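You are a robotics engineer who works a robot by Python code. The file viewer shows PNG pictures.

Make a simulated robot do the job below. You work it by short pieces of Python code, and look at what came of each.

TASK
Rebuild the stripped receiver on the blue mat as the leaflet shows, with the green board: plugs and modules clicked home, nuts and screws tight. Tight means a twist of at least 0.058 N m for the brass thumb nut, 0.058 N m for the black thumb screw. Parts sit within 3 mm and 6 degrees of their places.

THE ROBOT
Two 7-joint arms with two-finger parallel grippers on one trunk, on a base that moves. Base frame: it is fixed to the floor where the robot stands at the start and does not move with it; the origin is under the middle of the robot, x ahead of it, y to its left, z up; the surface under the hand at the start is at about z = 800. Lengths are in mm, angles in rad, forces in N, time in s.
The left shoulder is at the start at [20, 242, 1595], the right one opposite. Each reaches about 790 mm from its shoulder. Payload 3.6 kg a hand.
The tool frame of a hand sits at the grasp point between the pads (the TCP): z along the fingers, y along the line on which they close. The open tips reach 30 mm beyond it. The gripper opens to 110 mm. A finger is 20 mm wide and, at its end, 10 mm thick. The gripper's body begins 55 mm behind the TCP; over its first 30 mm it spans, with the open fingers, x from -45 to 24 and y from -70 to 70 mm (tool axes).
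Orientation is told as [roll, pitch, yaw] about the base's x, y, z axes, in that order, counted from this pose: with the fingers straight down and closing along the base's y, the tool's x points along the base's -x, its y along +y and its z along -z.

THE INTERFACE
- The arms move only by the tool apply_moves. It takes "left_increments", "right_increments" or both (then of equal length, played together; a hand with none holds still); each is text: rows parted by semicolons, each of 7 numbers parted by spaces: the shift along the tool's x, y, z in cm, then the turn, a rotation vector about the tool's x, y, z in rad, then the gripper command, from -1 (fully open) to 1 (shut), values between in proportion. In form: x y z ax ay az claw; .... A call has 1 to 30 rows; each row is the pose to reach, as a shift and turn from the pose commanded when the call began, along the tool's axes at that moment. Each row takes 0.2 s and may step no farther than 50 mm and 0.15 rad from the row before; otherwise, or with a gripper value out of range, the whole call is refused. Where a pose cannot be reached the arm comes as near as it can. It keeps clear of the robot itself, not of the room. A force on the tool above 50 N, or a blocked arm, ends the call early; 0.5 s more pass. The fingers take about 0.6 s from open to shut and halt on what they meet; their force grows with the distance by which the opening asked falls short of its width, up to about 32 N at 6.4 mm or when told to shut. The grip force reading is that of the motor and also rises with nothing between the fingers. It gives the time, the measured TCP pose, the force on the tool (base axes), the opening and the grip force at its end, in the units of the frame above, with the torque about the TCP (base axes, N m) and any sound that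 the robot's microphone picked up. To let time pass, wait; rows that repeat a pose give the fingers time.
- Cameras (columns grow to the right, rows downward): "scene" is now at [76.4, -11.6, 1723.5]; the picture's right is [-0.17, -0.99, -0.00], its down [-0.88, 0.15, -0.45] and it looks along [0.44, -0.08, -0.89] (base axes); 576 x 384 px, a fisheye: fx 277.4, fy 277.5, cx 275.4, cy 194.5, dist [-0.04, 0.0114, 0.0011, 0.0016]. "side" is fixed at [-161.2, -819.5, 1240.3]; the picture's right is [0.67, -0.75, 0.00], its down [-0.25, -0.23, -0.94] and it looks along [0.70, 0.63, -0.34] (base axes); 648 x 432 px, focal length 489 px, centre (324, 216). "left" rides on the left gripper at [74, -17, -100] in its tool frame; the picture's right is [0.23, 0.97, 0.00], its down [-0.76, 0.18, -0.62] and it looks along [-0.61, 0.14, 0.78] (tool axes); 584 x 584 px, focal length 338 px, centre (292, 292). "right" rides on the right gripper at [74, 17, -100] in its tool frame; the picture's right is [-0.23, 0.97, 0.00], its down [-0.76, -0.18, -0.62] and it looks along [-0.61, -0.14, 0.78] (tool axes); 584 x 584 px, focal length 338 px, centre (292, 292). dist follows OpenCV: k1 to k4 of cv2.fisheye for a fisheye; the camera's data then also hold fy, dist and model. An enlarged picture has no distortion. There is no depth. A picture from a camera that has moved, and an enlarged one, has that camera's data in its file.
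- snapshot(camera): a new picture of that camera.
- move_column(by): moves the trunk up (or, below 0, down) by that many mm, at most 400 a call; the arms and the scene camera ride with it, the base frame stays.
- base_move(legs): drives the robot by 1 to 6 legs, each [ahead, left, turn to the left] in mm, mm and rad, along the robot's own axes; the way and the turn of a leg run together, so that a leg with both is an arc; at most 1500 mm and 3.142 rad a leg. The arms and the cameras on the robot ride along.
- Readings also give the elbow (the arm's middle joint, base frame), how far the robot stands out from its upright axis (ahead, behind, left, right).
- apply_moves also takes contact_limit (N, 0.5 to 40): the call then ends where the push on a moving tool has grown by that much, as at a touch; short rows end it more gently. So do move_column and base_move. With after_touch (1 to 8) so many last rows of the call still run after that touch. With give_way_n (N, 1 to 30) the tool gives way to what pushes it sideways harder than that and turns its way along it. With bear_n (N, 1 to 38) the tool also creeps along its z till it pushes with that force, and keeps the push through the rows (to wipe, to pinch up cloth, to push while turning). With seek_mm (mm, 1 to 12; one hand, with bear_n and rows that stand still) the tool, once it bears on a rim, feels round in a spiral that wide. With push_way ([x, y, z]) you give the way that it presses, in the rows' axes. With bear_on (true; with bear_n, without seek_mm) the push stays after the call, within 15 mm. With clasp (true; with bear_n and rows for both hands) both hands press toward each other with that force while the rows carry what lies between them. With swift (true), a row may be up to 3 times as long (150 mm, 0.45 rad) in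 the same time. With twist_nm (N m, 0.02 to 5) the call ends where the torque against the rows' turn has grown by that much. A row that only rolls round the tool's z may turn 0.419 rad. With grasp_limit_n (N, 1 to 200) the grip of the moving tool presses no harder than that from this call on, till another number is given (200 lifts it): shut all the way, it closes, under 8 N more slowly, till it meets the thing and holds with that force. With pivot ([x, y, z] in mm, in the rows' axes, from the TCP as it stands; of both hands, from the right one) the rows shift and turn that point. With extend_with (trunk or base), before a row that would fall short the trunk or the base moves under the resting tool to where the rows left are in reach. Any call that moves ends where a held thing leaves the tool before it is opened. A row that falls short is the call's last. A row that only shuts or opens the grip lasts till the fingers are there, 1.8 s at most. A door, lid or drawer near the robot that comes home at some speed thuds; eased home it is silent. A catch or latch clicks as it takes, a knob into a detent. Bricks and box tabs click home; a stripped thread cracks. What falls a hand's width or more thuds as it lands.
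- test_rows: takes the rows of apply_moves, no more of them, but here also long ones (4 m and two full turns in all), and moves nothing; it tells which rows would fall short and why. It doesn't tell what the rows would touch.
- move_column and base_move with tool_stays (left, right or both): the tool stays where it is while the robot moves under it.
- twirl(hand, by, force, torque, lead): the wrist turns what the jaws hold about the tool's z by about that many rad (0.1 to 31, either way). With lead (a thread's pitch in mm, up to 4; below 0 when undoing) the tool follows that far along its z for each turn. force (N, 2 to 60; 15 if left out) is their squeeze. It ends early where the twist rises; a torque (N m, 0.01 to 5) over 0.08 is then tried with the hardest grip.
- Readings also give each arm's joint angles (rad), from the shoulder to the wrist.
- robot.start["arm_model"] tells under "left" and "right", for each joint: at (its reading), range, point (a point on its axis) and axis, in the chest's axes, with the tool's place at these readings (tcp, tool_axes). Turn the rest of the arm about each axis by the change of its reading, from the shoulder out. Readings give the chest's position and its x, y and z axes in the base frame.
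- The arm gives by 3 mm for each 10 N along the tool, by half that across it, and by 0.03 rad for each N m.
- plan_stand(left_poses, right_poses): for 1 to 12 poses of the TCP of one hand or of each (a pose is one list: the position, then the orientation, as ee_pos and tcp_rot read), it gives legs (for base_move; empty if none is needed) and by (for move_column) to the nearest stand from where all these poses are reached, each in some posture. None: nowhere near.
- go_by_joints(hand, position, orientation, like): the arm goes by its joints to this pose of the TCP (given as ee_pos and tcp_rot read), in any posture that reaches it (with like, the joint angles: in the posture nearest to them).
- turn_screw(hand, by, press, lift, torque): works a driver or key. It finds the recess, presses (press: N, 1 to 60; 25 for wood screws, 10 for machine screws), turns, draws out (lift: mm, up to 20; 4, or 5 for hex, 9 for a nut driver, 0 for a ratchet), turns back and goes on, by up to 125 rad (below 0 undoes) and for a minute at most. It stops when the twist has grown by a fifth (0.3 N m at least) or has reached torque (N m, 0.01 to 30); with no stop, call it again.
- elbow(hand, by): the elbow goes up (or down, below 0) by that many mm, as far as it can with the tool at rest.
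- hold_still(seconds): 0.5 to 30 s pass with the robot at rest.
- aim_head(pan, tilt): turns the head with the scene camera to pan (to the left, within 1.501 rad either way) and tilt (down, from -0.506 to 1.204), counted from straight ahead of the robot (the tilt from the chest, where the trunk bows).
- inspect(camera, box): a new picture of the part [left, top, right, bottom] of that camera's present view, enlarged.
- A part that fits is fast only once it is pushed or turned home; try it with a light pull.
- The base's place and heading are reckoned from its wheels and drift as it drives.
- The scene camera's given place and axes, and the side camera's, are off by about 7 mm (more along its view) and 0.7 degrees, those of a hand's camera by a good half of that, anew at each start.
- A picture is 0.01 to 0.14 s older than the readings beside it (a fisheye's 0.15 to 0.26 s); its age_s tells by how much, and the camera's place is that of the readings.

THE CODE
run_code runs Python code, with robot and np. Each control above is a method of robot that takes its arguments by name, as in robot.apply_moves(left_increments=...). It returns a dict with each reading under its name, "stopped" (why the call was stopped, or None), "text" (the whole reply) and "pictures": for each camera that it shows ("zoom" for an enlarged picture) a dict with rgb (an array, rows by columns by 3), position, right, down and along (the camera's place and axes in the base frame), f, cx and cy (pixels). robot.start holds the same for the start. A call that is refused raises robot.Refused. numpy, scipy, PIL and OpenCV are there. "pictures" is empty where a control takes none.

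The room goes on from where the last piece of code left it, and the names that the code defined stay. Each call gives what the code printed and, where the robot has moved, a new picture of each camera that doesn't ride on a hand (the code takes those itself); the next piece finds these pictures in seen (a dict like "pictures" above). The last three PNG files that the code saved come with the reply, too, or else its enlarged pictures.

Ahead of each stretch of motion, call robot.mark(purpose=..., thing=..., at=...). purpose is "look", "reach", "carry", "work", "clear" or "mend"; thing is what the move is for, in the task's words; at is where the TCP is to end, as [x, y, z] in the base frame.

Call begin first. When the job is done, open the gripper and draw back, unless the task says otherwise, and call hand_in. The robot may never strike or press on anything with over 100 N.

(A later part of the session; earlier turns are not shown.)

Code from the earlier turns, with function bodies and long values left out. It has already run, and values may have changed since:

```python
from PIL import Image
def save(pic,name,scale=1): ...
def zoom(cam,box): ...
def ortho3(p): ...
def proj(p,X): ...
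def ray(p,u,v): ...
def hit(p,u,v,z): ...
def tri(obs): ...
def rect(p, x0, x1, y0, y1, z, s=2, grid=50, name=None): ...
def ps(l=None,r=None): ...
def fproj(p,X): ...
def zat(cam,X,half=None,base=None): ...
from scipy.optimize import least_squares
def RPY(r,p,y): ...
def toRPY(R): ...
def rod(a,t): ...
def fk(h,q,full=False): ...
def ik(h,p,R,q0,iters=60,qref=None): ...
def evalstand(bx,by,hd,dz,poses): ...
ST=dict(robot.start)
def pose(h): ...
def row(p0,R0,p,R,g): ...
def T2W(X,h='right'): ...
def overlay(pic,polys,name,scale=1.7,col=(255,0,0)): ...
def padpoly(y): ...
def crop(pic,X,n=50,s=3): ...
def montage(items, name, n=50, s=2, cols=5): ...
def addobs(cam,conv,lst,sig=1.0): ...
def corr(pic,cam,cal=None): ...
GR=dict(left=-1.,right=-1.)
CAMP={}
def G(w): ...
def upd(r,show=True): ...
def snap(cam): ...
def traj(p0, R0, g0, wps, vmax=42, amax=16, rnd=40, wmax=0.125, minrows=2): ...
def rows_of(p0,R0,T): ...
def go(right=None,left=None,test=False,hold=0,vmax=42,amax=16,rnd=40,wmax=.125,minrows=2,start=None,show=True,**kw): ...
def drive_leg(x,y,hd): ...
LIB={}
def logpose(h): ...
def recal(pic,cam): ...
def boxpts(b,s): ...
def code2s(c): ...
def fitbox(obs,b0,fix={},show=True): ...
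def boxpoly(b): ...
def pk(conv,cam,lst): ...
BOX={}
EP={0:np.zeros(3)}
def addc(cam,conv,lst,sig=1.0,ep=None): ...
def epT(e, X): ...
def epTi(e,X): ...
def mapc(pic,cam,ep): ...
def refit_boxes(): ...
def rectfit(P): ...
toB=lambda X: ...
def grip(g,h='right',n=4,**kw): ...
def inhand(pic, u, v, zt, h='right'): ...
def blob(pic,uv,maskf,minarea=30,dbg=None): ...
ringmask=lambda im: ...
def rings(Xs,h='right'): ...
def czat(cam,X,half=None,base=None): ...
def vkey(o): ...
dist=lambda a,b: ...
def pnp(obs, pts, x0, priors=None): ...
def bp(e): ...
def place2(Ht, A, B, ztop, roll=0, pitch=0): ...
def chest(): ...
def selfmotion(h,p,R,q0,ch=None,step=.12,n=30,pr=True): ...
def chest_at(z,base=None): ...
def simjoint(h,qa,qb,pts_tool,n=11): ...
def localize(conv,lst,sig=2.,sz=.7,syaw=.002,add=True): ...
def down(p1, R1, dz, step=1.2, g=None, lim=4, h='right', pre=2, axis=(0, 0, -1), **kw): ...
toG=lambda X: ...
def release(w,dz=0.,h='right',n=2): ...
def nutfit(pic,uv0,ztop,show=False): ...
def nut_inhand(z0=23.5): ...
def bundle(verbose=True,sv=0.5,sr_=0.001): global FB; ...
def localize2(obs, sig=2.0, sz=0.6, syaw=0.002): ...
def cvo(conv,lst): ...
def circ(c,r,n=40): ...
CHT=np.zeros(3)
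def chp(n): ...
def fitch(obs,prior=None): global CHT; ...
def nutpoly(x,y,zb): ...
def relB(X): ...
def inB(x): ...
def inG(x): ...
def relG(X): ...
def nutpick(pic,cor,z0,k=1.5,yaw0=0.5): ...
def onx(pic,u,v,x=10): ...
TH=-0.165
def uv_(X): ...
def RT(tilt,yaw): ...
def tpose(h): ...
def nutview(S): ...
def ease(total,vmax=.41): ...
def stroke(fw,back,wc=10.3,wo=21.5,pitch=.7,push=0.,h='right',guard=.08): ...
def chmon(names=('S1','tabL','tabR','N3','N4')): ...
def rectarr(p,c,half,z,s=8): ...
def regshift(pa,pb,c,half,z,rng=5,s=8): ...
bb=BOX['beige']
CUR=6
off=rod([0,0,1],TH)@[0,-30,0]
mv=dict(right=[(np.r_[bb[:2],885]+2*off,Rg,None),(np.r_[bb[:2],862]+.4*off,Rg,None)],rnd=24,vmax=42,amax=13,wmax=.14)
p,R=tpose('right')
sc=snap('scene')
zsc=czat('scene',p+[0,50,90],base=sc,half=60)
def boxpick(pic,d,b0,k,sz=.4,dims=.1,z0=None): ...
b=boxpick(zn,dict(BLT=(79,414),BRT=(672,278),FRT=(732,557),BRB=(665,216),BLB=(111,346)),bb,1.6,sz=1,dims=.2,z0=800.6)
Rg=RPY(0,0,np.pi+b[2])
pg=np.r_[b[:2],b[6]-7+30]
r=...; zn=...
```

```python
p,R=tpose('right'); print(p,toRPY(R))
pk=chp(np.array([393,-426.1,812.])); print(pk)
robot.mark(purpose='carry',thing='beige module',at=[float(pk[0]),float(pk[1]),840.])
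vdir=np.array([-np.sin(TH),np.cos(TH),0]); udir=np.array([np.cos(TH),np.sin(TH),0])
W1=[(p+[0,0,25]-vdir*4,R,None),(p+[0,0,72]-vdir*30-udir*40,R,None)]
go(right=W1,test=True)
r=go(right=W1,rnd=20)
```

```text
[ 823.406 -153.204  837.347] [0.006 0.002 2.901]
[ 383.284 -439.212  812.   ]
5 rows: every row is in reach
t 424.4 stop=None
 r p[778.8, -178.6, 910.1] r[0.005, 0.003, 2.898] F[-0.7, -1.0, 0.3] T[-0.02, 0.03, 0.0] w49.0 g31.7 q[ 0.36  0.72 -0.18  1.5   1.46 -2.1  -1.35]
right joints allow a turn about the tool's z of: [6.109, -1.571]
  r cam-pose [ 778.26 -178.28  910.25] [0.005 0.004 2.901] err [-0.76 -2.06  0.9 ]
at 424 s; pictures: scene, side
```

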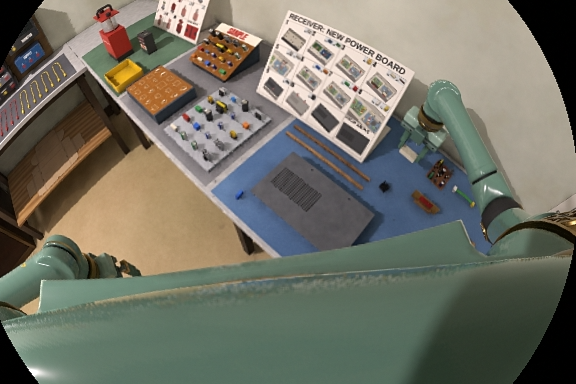

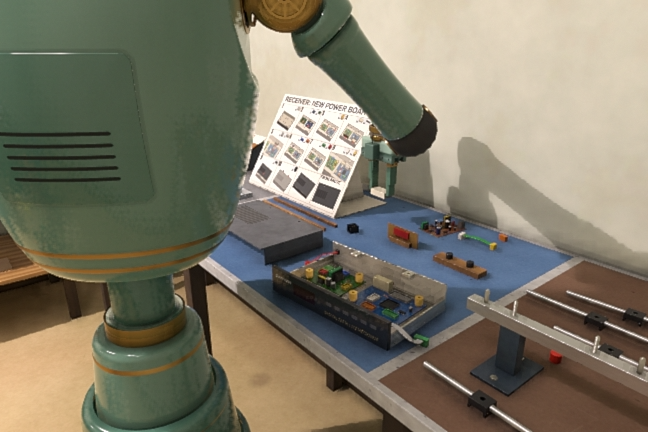

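```python
z1=zoom('scene',[350,35,425,110]); Image.fromarray(z1['rgb']).save('a.png')
z2=zoom('scene',[255,40,335,120]); Image.fromarray(z2['rgb']).save('b.png')
z3=zoom('scene',[320,65,405,150]); Image.fromarray(z3['rgb']).save('c.png')
print(z1['rgb'].shape)
```

```text
(576, 576, 3)
at 424 s; pictures: a.png, b.png, c.png
```

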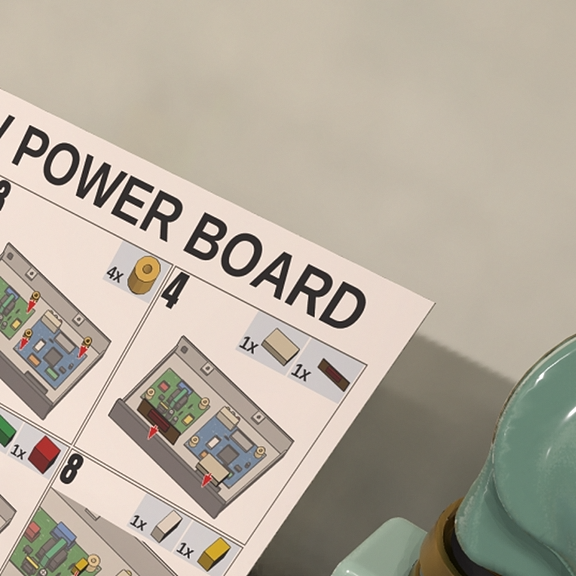

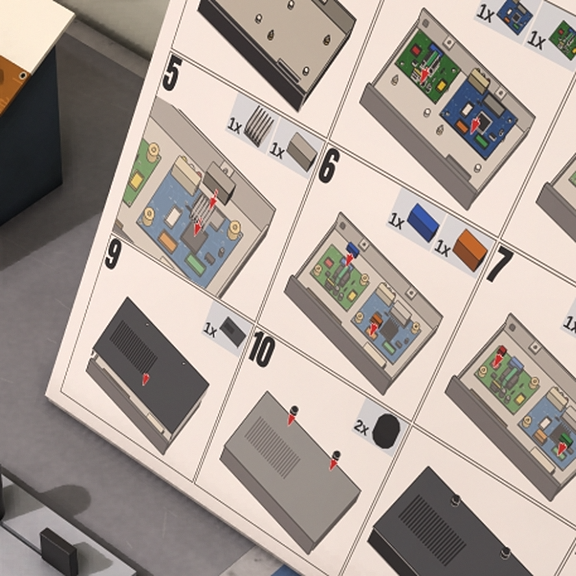

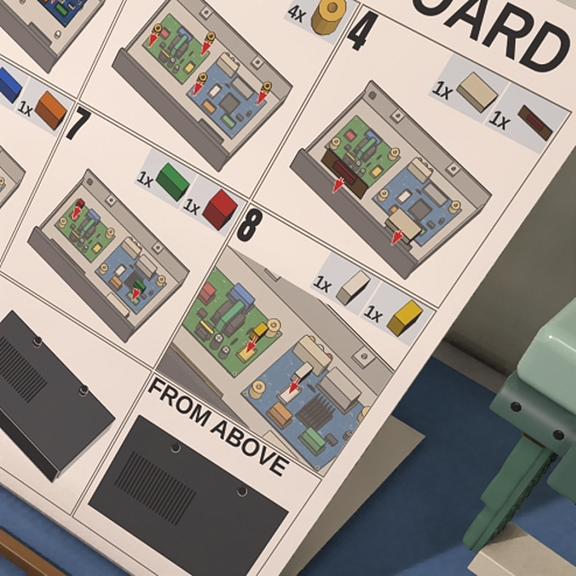

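```python
r=robot.base_move(legs=[[0,0,-0.4]]); upd(r); CUR+=1; EP[CUR]=np.zeros(3); print(ST['robot x, y, heading'],ST['chest position'])
p,R=tpose('right'); print(p,toRPY(R))
chmon()
cyaw=0.007+CHT[2]
Rk=RPY(0,0,np.pi+cyaw)
go(right=[(np.array([560,-430,912.]),None,None),(np.array([pk[0]+3,pk[1],905.]),Rk,None)],test=True)
```

```text
t 425.9 stop=None
 r p[719.3, -409.4, 911.3] r[0.003, 0.001, 2.506] F[0.3, 0.3, -0.2] T[-0.01, 0.01, 0.03] w49.0 g32.4 q[ 0.37  0.72 -0.18  1.5   1.46 -2.1  -1.35]
[168.3, -149.5, 0.356] [185.8, -138.6, 1305.0]
[ 721.443 -410.902  910.969] [0.004 0.002 2.509]
11 rows: every row is in reach
at 426 s; pictures: scene, side, b.png
```

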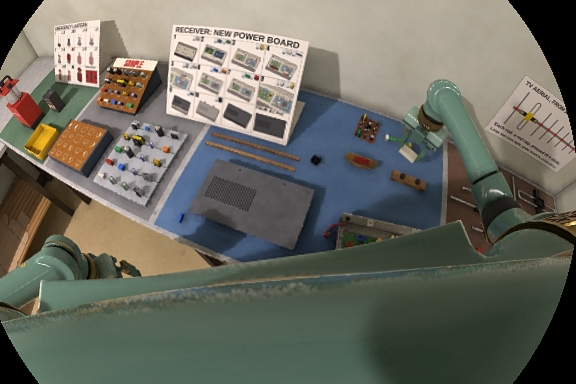

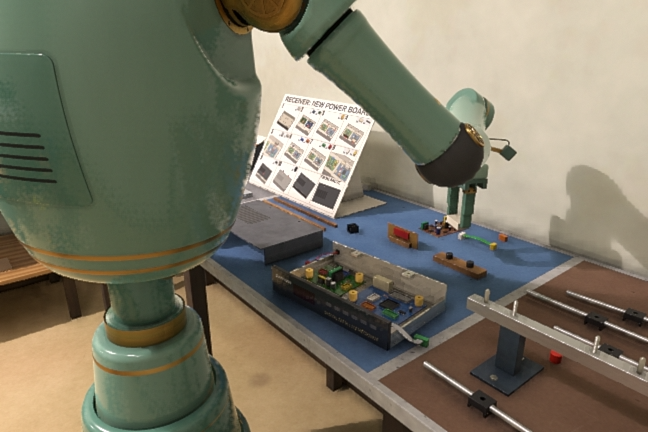

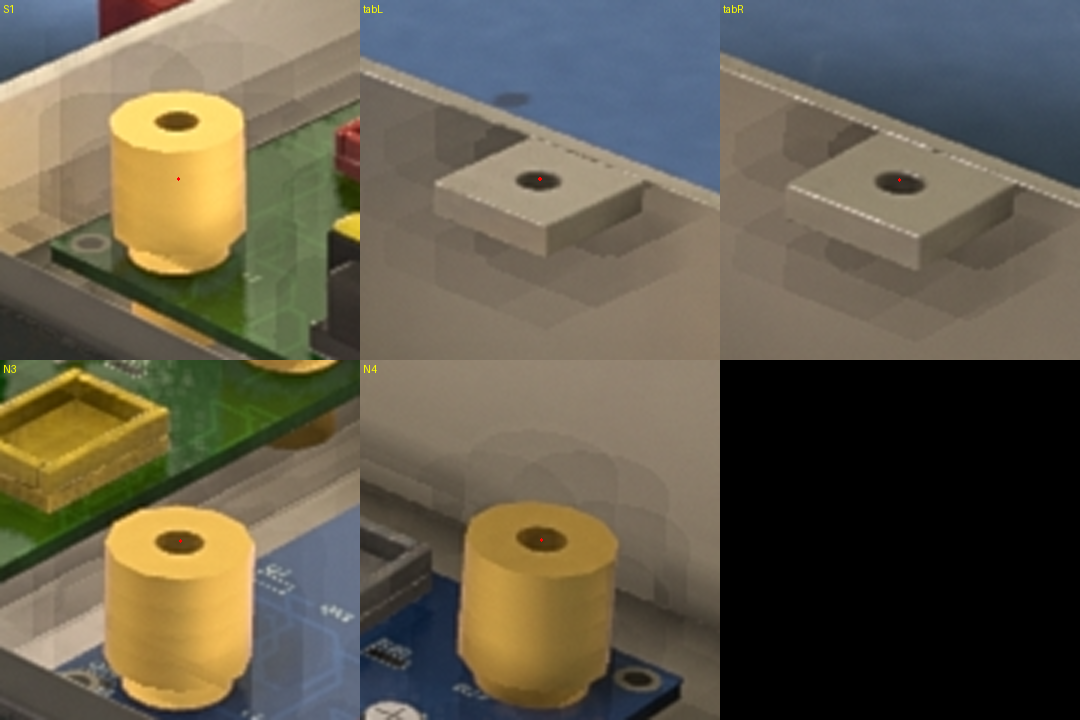

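```python
LIB['r20']=mapc(snap('right'),'right',CUR)
r=go(right=[(np.array([560,-430,910.]),None,None),(np.array([pk[0]+5,pk[1],900.]),Rk,None)])
pr=mapc(snap('right'),'right',CUR)
def chrect(c,Lx,Ly,z,yaw=0.007):
    Rm=rod([0,0,1],yaw); return [chp(np.array([c[0],c[1],z])+Rm@[sx*Lx/2,sy*Ly/2,0]) for sx,sy in[(-1,1),(-1,-1),(1,-1),(1,1),(-1,1)]]
zp=czat('right',pk,60)
overlay(pr,[chrect((393,-426.1),30,53.4,812),[chp('N3')],[chp('N4')],[chp('N1')]],'a.png',1.7)
overlay(zp,[chrect((393,-426.1),30,53.4,812),[chp('N3')]],'b.png',1.7)
```

```text
t 429.2 stop=None
 r p[386.5, -438.4, 899.5] r[0.003, 0.002, 3.08] F[0.2, -0.2, 0.1] T[-0.02, -0.06, 0.0] w49.0 g32.1 q[-1.01  0.63  0.27  2.49  1.05 -1.69 -1.86]
right joints allow a turn about the tool's z of: [2.618, -1.396]
  r cam-pose [ 386.85 -437.89  900.32] [0.002 0.001 3.08 ] err [-1.43  1.32  0.32]
at 429 s; pictures: scene, side, a.png, b.png
```

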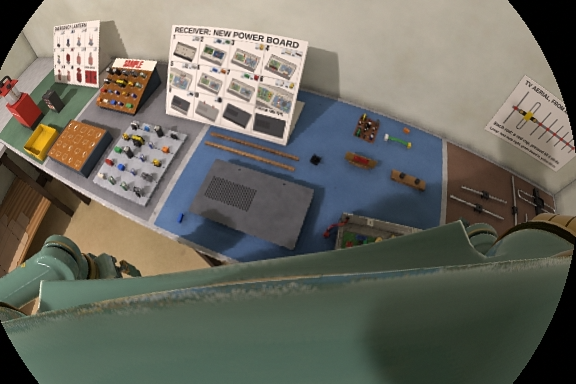

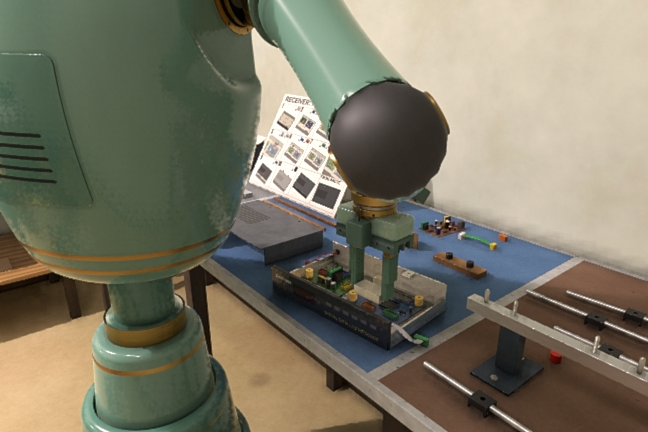

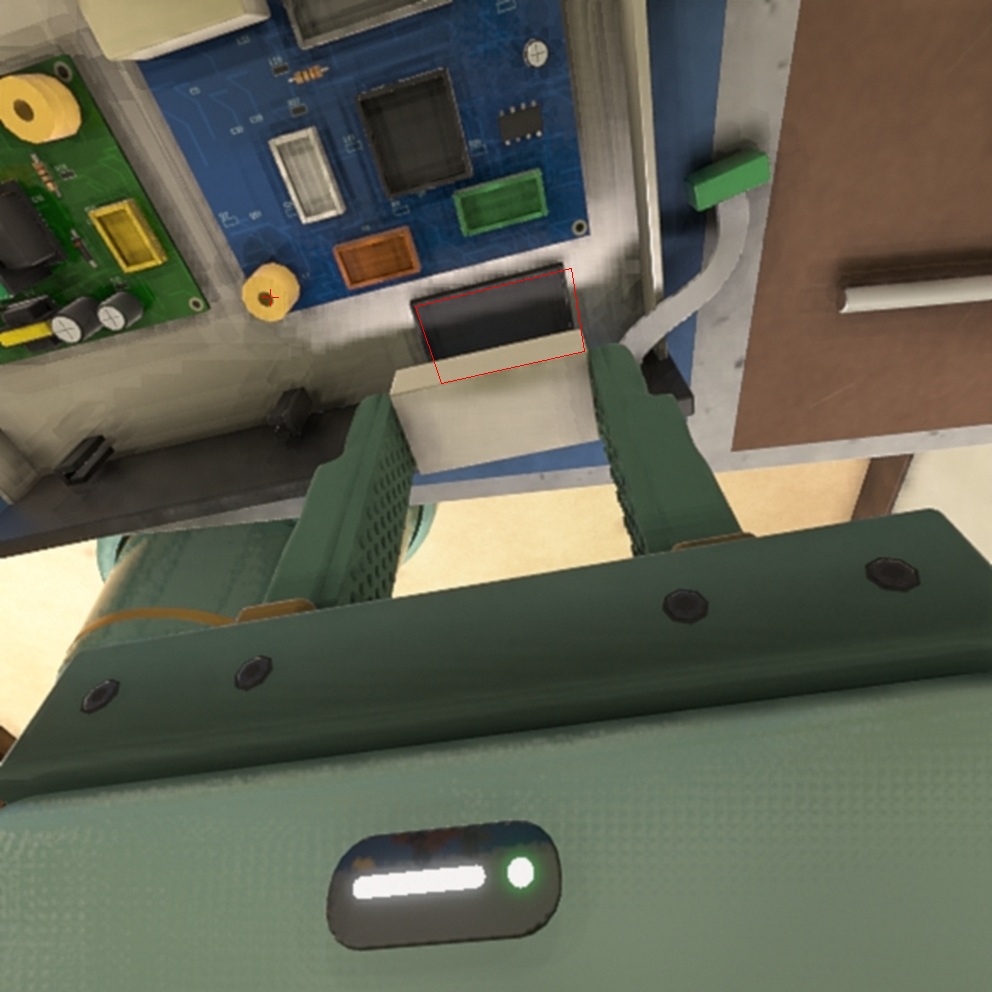

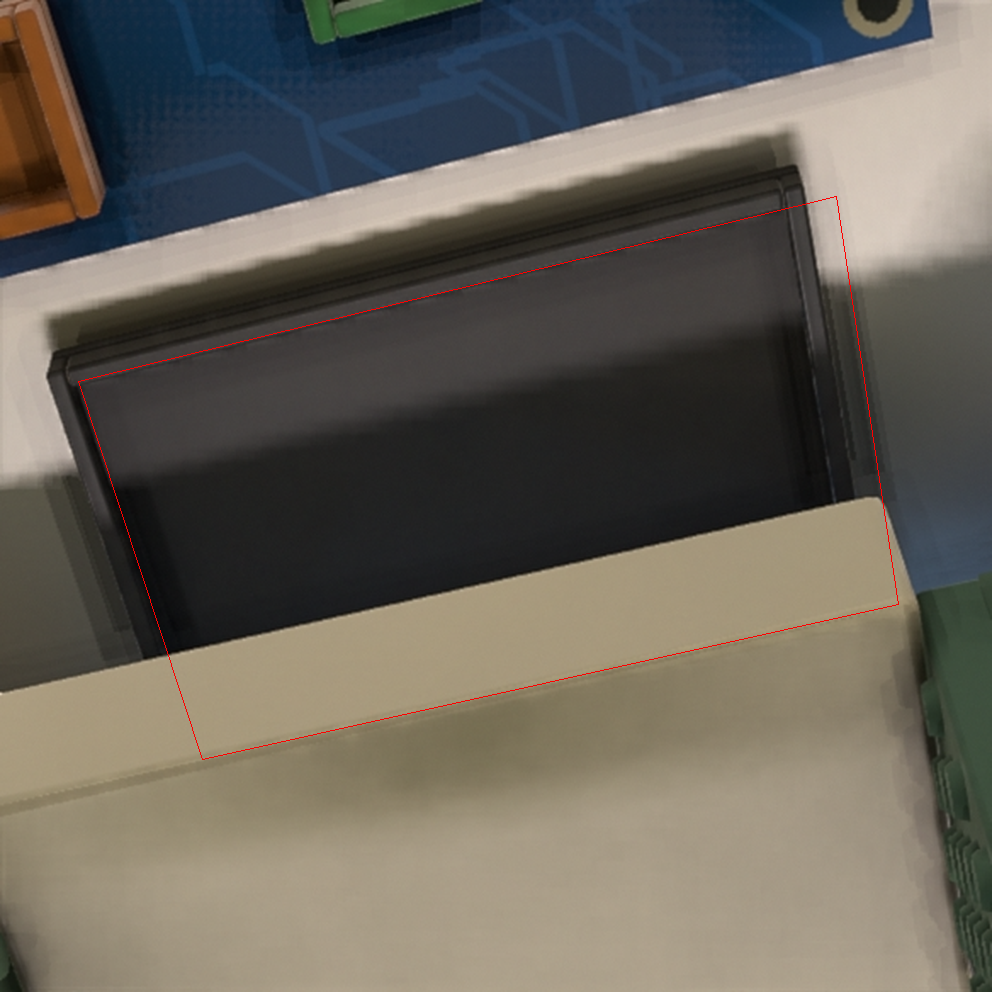

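```python
LIB['r21_pocket']=zp; LIB['r21']=pr
k=1.7
for z in (809,811,813):
    A=hit(zp,47/k,371/k,z);B=hit(zp,803/k,181/k,z); A2=hit(zp,143/k,658/k,z); B2=hit(zp,855/k,500/k,z)
    print(z,A.round(2),B.round(2),np.linalg.norm(A-B),(A+B)/2,np.arctan2(*(A-B)[:2][::-1])-np.pi/2, np.arctan2(*(A-A2)[:2][::-1]),np.arctan2(*(B-B2)[:2][::-1]))
print([ (n,inhand(zp,u/k,v/k,zt).round(2)) for n,u,v,zt in [('BRB',880,496,35.4),('BRT',916,602,22.3),('B',0,693,35.4),('T',0,808,22.3)]])
gL=chp(np.array([384,-250,825.])); gR=chp(np.array([384,-338,825.]))
LIB['r21_gL']=czat('right',gL,45); LIB['r21_gR']=czat('right',gR,45); LIB['r21_gp']=czat('right',chp(np.array([417,-509.5,808])),45)
def sv(p,name,k=1.7,gain=1.,polys=()):
    q=dict(p); q['rgb']=np.clip(255*(np.asarray(p['rgb'])/255.)**(1/gain),0,255); return overlay(q,polys,name,k)
sv(LIB['r21_gL'],'a.png',gain=1.8); sv(LIB['r21_gR'],'b.png',gain=1.8); sv(zp,'c.png',gain=1.8)
```

```text
809 [ 400.17 -410.88  809.  ] [ 397.39 -464.87  809.  ] 54.06159452518643 [ 398.777 -437.877  809.   ] -0.051497444038632656 -0.05925656521350101 -0.05386324738254478
811 [ 400.78 -411.37  811.  ] [ 398.03 -464.81  811.  ] 53.510197476520396 [ 399.403 -438.087  811.   ] -0.0514974440386331 -0.05925656521350167 -0.053863247382543465
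813 [ 401.39 -411.85  813.  ] [ 398.67 -464.74  813.  ] 52.9588004278543 [ 400.029 -438.297  813.   ] -0.051497444038632434 -0.0592565652135025 -0.05386324738254463
[('BRB', array([13.27, 24.72, 35.4 ])), ('BRT', array([13.29, 24.88, 22.3 ])), ('B', array([ 13.28, -23.5 ,  35.4 ])), ('T', array([ 12.98, -21.88,  22.3 ]))]
at 429 s; pictures: a.png, b.png, c.png
```

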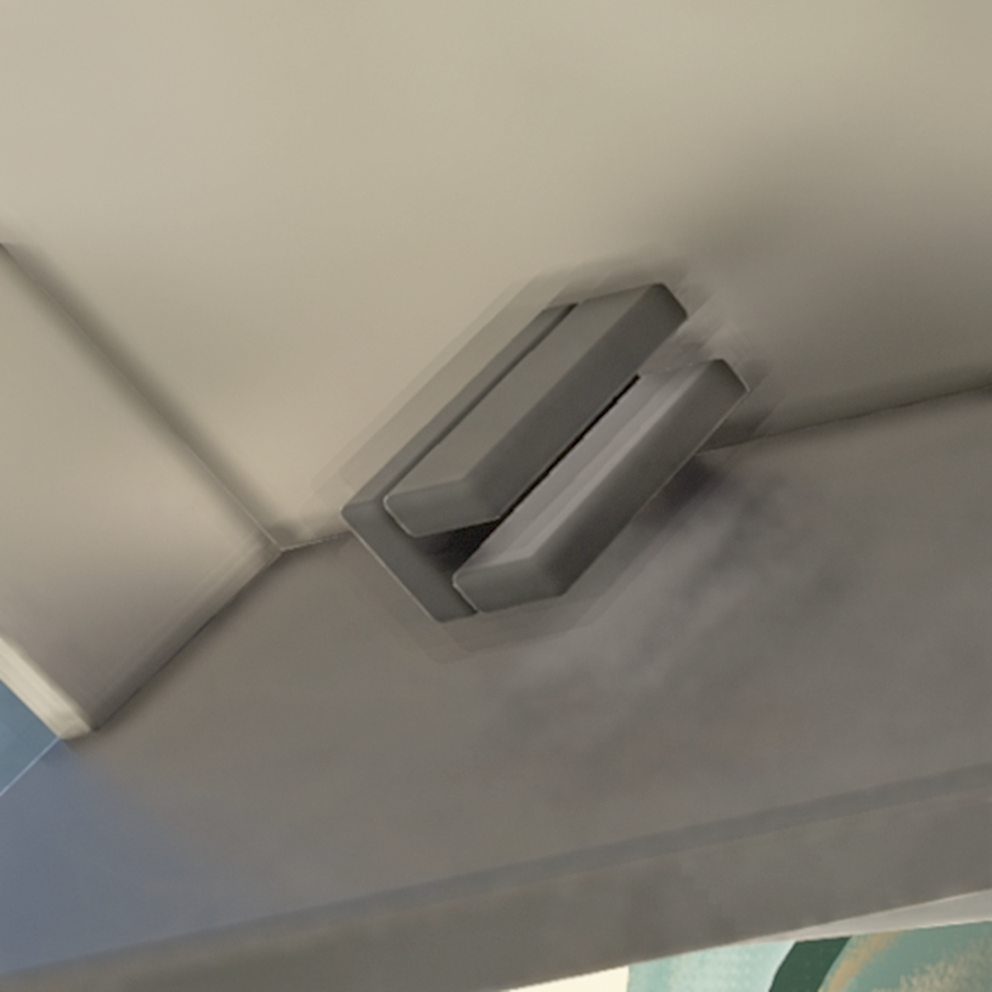

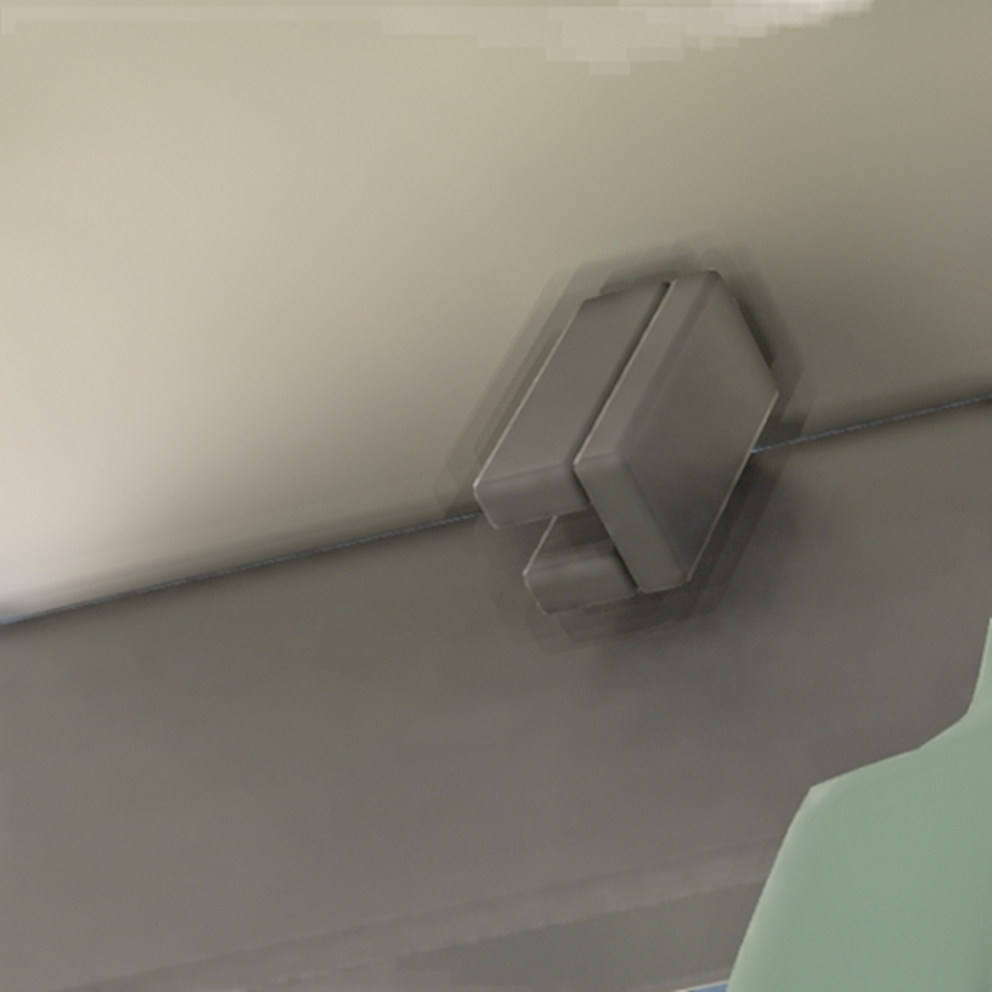

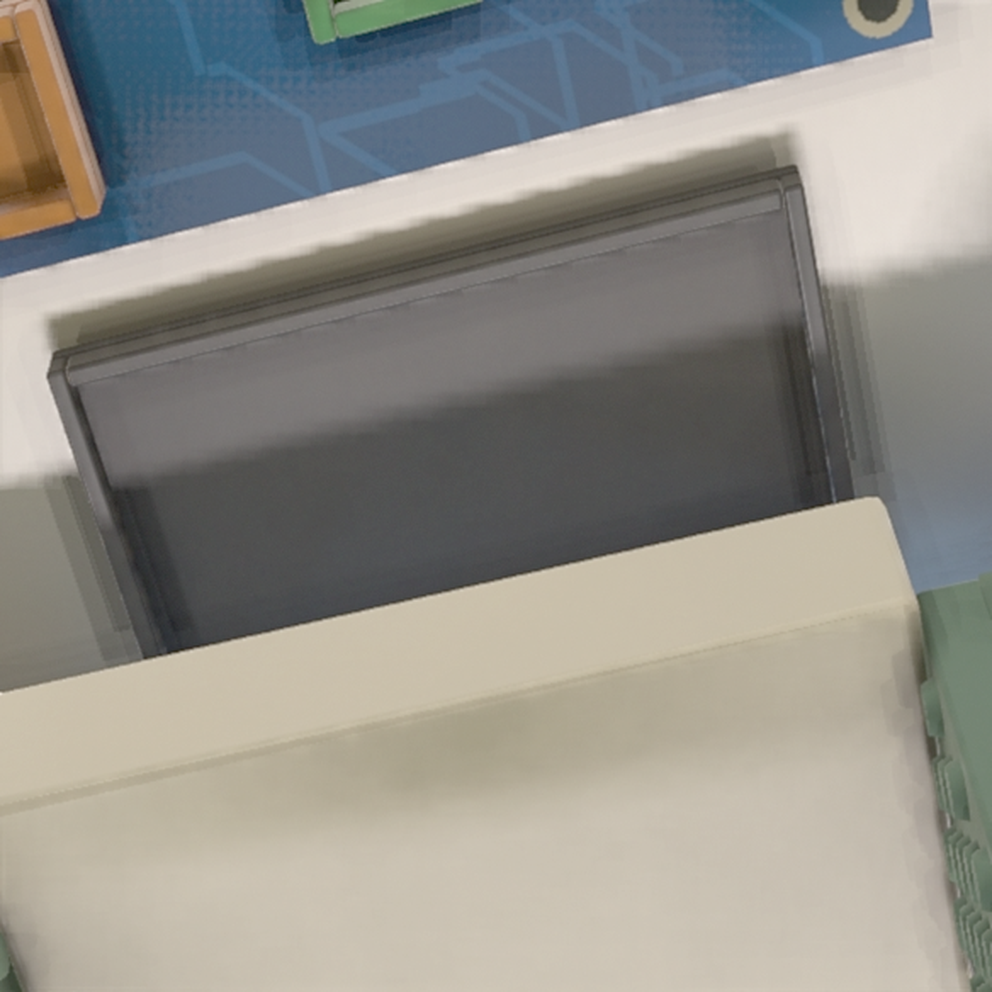

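```python
Rk=RPY(0,0,np.pi-0.053); tp=np.array([384.2,-437.25,850.])
go(right=[(tp+[0.5,0,25],Rk,None),(tp-[0,0,12],Rk,None)],test=True)
r=go(right=[(tp+[0.8,0,25],Rk,None),(tp,Rk,None)],vmax=20,amax=8,rnd=10,contact_limit=6)
zq=czat('right',np.array([398,-438,812.]),62)
sv(zq,'a.png',gain=1.6); overlay(mapc(snap('right'),'right',CUR),[],'b.png',1.5)
```

```text
4 rows: every row is in reach
t 431.8 stop=None
 r p[382.5, -438.6, 849.6] r[0.003, -0.002, 3.088] F[-0.1, 0.3, 0.1] T[-0.01, -0.01, -0.01] w49.0 g32.1 q[-0.94  0.58  0.15  2.33  0.91 -1.56 -1.97]
right joints allow a turn about the tool's z of: [2.094, -1.745]
  r cam-pose [ 382.39 -438.12  847.93] [0.002 0.002 3.089] err [-1.81 -0.87 -2.07]
at 432 s; pictures: scene, side, a.png, b.png
```

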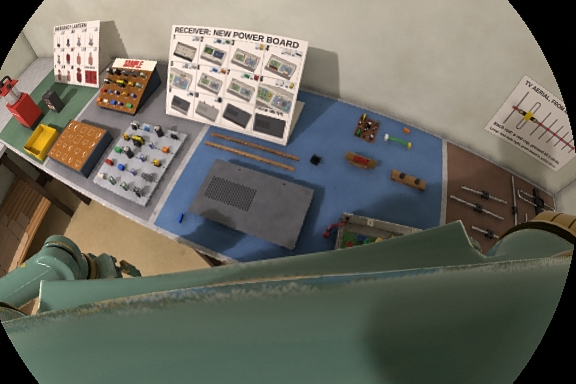

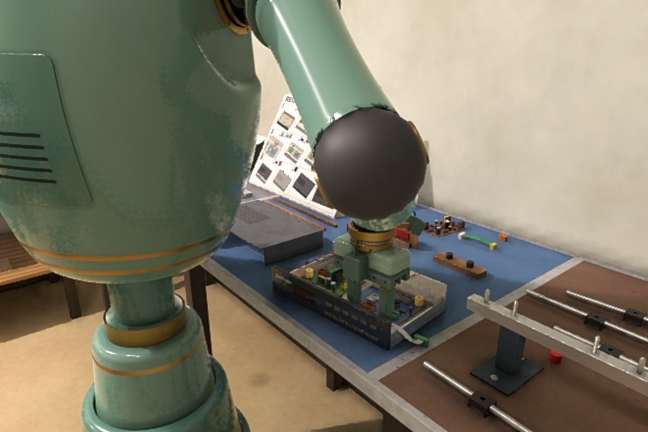

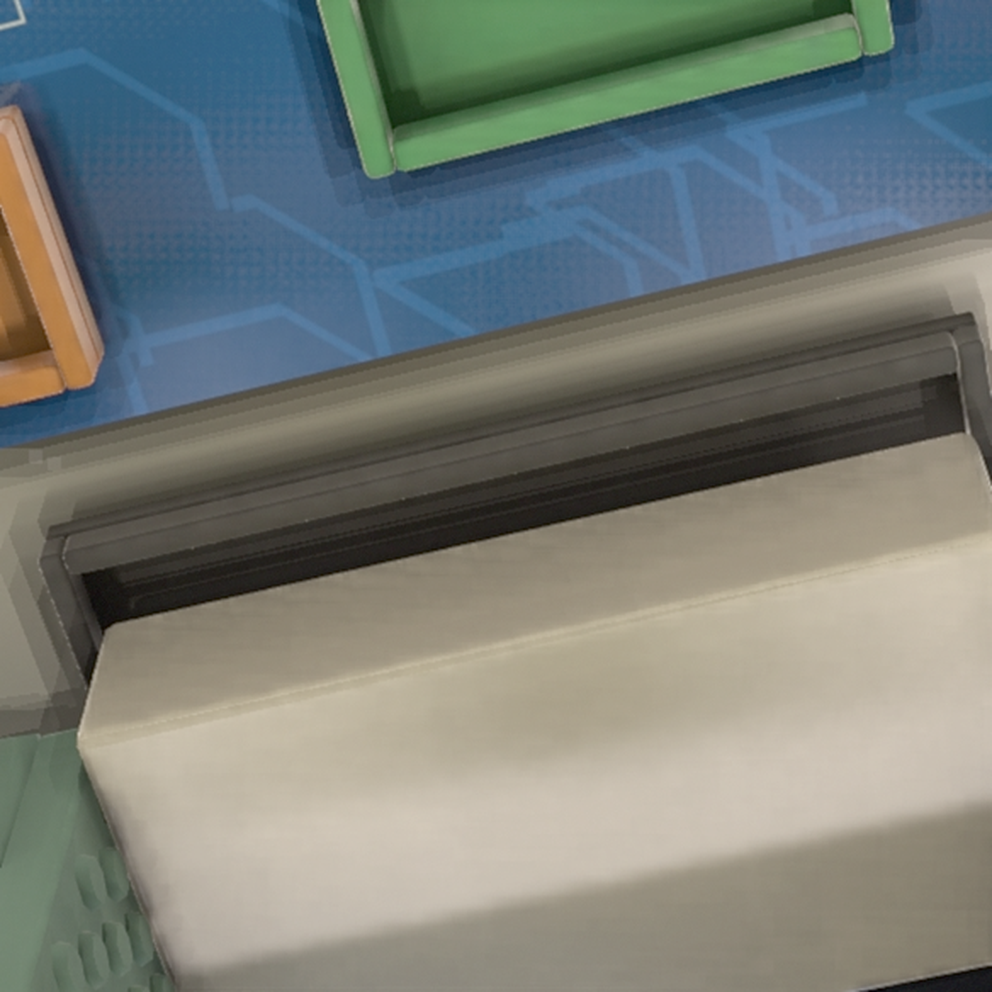

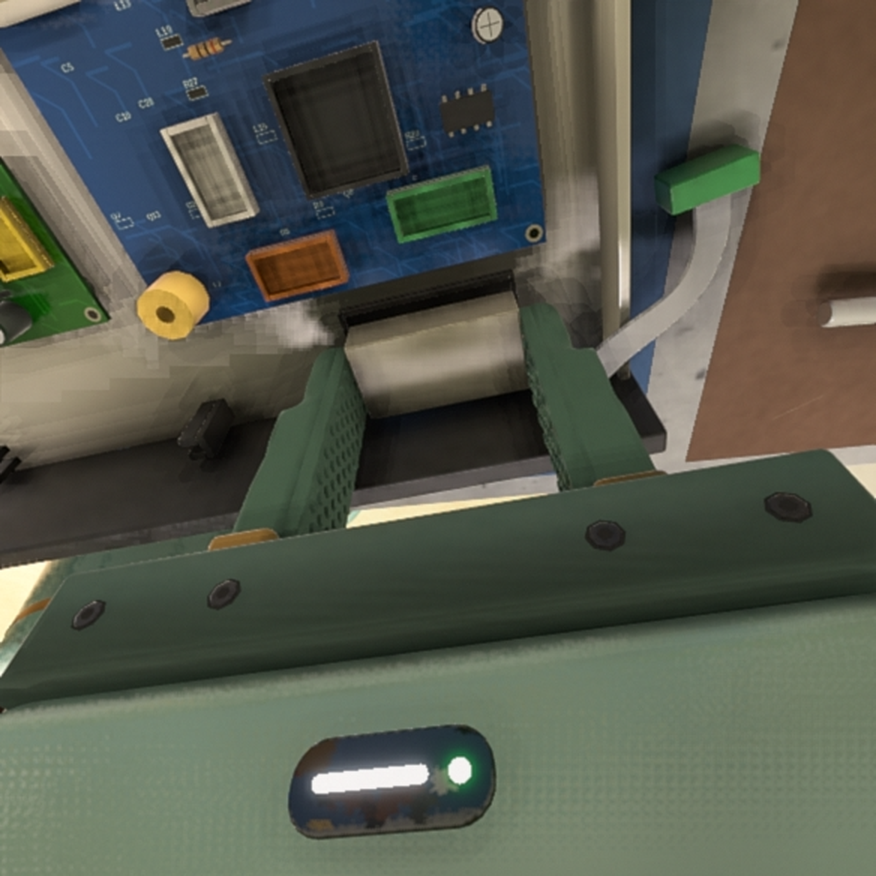

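```python
k=1.7
for zt in (36,37,38,39,40):
    A=inhand(zq,41/k,560/k,zt);B=inhand(zq,976/k,337/k,zt); a=inhand(zq,80/k,572/k,zt); b_=inhand(zq,957/k,372/k,zt)
    print(zt,'outer',A.round(2),B.round(2),np.linalg.norm(A-B).round(2),'inner',a.round(2),b_.round(2),np.linalg.norm(a-b_).round(2))
print(inhand(zq,106/k,626/k,35.4),inhand(zq,970/k,431/k,35.4),inhand(zq,78/k,742/k,22.3))
print(tri([(zq,41/k,560/k),(zp,47/k,371/k)]),tri([(zq,976/k,337/k),(zp,803/k,181/k)]))
print(tri([(zq,80/k,572/k),(zp,73/k,387/k)]),tri([(zq,957/k,372/k),(zp,783/k,208/k)]))
```

```text
36 outer [ 17.64 -26.68  36.  ] [18.14 25.7  36.  ] 52.39 inner [ 16.46 -24.82  36.  ] [16.49 24.46 36.  ] 49.28
37 outer [ 17.23 -26.99  37.  ] [17.74 25.77 37.  ] 52.76 inner [ 16.04 -25.11  37.  ] [16.08 24.51 37.  ] 49.63
38 outer [ 16.83 -27.29  38.  ] [17.34 25.84 38.  ] 53.14 inner [ 15.63 -25.4   38.  ] [15.67 24.57 38.  ] 49.98
39 outer [ 16.42 -27.6   39.  ] [16.94 25.91 39.  ] 53.51 inner [ 15.22 -25.7   39.  ] [15.26 24.63 39.  ] 50.33
40 outer [ 16.02 -27.9   40.  ] [16.54 25.97 40.  ] 53.88 inner [ 14.81 -25.99  40.  ] [14.84 24.69 40.  ] 50.68
[ 13.272 -24.333  35.4  ] [13.348 24.637 35.4  ] [ 13.043 -24.185  22.3  ]
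(array([ 398.407, -409.696,  803.638]), [0.16536488502834365, 0.16536488502836658]) (array([ 395.17 , -465.205,  802.02 ]), [0.1056241988260489, 0.1056241988261581])
(array([ 395.077, -409.919,  798.469]), [0.2625789939682401, 0.2625789939681538]) (array([ 395.079, -463.489,  805.949]), [0.2422374377794905, 0.24223743777930204])
at 432 s; pictures: none, as the robot has not moved
```

```python
p,R=tpose('right'); p0m=p.copy()
r=down(p+R@[1.55,-0.8,0],R,9.5,step=1.0,lim=4)
zq=czat('right',np.array([398,-438,812.]),66); sv(zq,'a.png',gain=1.6)
```

```text
t 433.9 stop=stopped in row 8 (right hand): the force on the tool changed by as much as was asked; the commanded pose now lies on the row's line, as far along as the tool got
 r p[385.6, -437.3, 846.8] r[0.003, 0.0, 3.089] F[-0.3, 0.6, -2.1] T[-0.3, -0.1, -0.03] w49.0 g31.9 q[-0.92  0.58  0.14  2.31  0.9  -1.56 -1.98]
right joints allow a turn about the tool's z of: [2.094, -1.745] | heard: snap | stopped in row 8 (right hand): the force on the tool changed by as much as was asked; the commanded pose now lies on the row's line, as far along as the tool got
  now [ 385.52 -437.46  846.15] [0.004 0.001 3.088] moved [ 3.14  0.66 -1.78]
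at 434 s; pictures: scene, side, a.png
```

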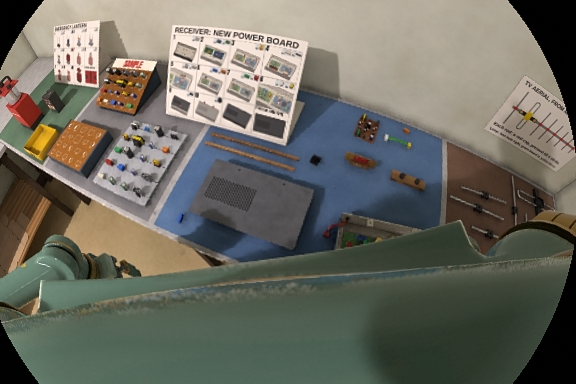

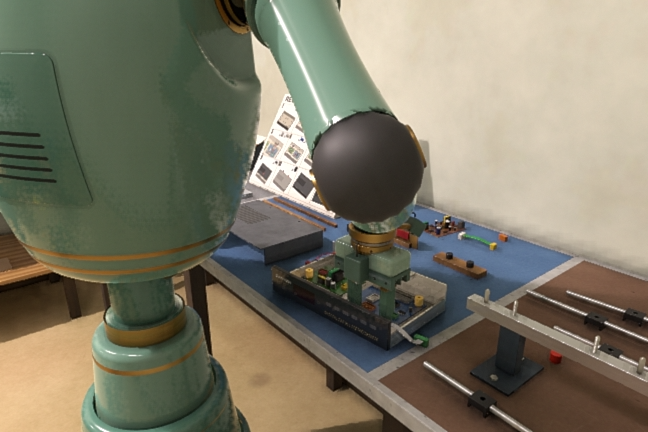

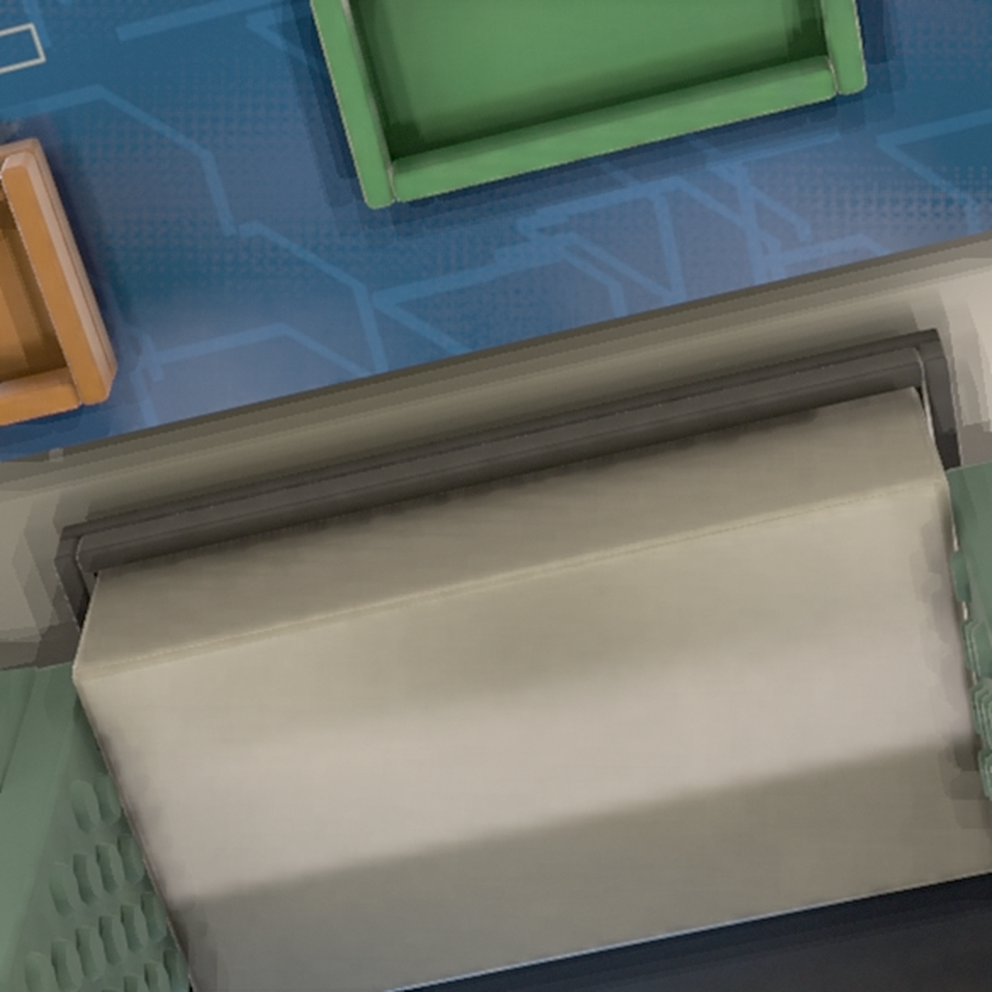

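```python
print(r['text'])
for zt in (32,33,34,35,36,37):
    A=inhand(zq,56/k,560/k,zt);B=inhand(zq,941/k,350/k,zt); a=inhand(zq,93/k,573/k,zt); b_=inhand(zq,920/k,386/k,zt)
    print(zt,'outer',A.round(2),B.round(2),np.linalg.norm(A-B).round(2),'inner',a.round(2),b_.round(2),np.linalg.norm(a-b_).round(2))
for zt in (21,22.3,23.5,25):
    A=inhand(zq,74/k,678/k,zt);B=inhand(zq,947/k,478/k,zt); print(zt,A,B,np.linalg.norm(A-B))
overlay(mapc(snap('right'),'right',CUR),[],'b.png',1.5)
```

```text
time_s: 433.9
left_ee_pos: [240.2, 233.0, 890.6]
left_tcp_rot: [-0.003, -0.001, 0.754]
left_ft_force: [0.1, -0.1, 0.5]
left_torque: [0.02, 0.04, -0.02]
left_gripper_width: 109.9
left_grip_force: 0.2
left_joint angles: [-0.229, 1.286, -0.567, 2.337, 1.14, -1.443, 1.784]
left_elbow: [13.5, 371.3, 1201.0]
right_ee_pos: [385.6, -437.3, 846.8]
right_tcp_rot: [0.003, 0.0, 3.089]
right_ft_force: [-0.3, 0.6, -2.1]
right_torque: [-0.3, -0.1, -0.03]
right_gripper_width: 49.0
right_grip_force: 31.9
right_joint angles: [-0.922, 0.576, 0.143, 2.313, 0.902, -1.557, -1.981]
right_elbow: [161.4, -591.1, 1137.4]
right joints allow a turn about the tool's z of: [2.094, -1.745]
trunk travel left (down, up): [-419.0, 344.0]
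robot x, y, heading: [168.3, -149.5, 0.357]
stands out: [256.0, 321.0, 611.0, 487.0]
chest position: [186.0, -139.5, 1305.7]
chest axes: [[0.9363, 0.3457, -0.062], [-0.3464, 0.9381, -0.0001], [0.0581, 0.0216, 0.9981]]
head pan, tilt: [-0.169, 1.105]
heard: snap
stopped in row 8 (right hand): the force on the tool changed by as much as was asked; the commanded pose now lies on the row's line, as far along as the tool got
32 outer [ 15.67 -25.7   32.  ] [16.3  26.31 32.  ] 52.01 inner [ 14.39 -23.88  32.  ] [14.5  24.89 32.  ] 48.77
33 outer [ 15.24 -26.01  33.  ] [15.87 26.38 33.  ] 52.39 inner [ 13.95 -24.17  33.  ] [14.06 24.95 33.  ] 49.12
34 outer [ 14.81 -26.31  34.  ] [15.44 26.45 34.  ] 52.77 inner [ 13.51 -24.47  34.  ] [13.62 25.01 34.  ] 49.48
35 outer [ 14.38 -26.62  35.  ] [15.02 26.53 35.  ] 53.15 inner [ 13.07 -24.76  35.  ] [13.18 25.08 35.  ] 49.84
36 outer [ 13.95 -26.93  36.  ] [14.59 26.6  36.  ] 53.53 inner [ 12.63 -25.05  36.  ] [12.75 25.14 36.  ] 50.19
37 outer [ 13.52 -27.23  37.  ] [14.17 26.68 37.  ] 53.91 inner [ 12.19 -25.35  37.  ] [12.31 25.2  37.  ] 50.55
21 [ 13.451 -23.804  21.   ] [13.991 24.878 21.   ] 48.68536302238981
22.3 [ 12.819 -24.218  22.3  ] [13.365 24.968 22.3  ] 49.188906787768474
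23.5 [ 12.236 -24.6    23.5  ] [12.787 25.05  23.5  ] 49.65371641734879
25 [ 11.507 -25.078  25.   ] [12.065 25.154 25.   ] 50.234728454324184
at 434 s; pictures: b.png
```

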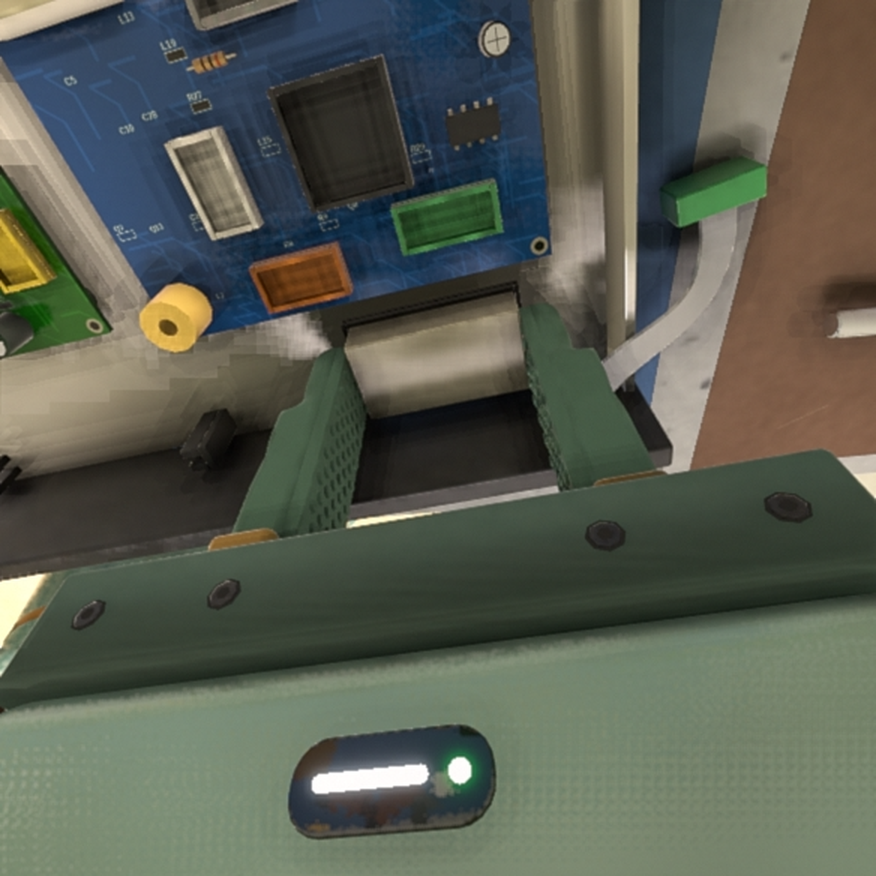

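```python
p,R=tpose('right')
robot.mark(purpose='work',thing='beige module',at=[float(x) for x in p])
def rowsz(zs,g=None,h='right'): return '; '.join('0 0 %.4f 0 0 0 %.4f'%(z/10,GR[h] if g is None else g) for z in zs)
r=robot.apply_moves(right_increments=rowsz(np.arange(1,10)*1.0),contact_limit=15); upd(r)
print(tpose('right')[0]-p)
zq2=czat('right',np.array([398,-438,812.]),66); sv(zq2,'a.png',gain=1.6)
```

```text
t 435.9 stop=stopped in row 7 (right hand): the force on the tool changed by as much as was asked; the commanded pose now lies on the row's line, as far along as the tool got
 r p[385.6, -437.4, 846.8] r[0.003, 0.0, 3.089] F[0.0, 0.9, 1.4] T[-0.26, -0.07, 0.02] w49.0 g32.1 q[-0.92  0.58  0.14  2.31  0.9  -1.56 -1.98]
right joints allow a turn about the tool's z of: [2.094, -1.745] | stopped in row 7 (right hand): the force on the tool changed by as much as was asked; the commanded pose now lies on the row's line, as far along as the tool got
[ 0.092 -0.013  0.003]
at 436 s; pictures: scene, side, a.png
```

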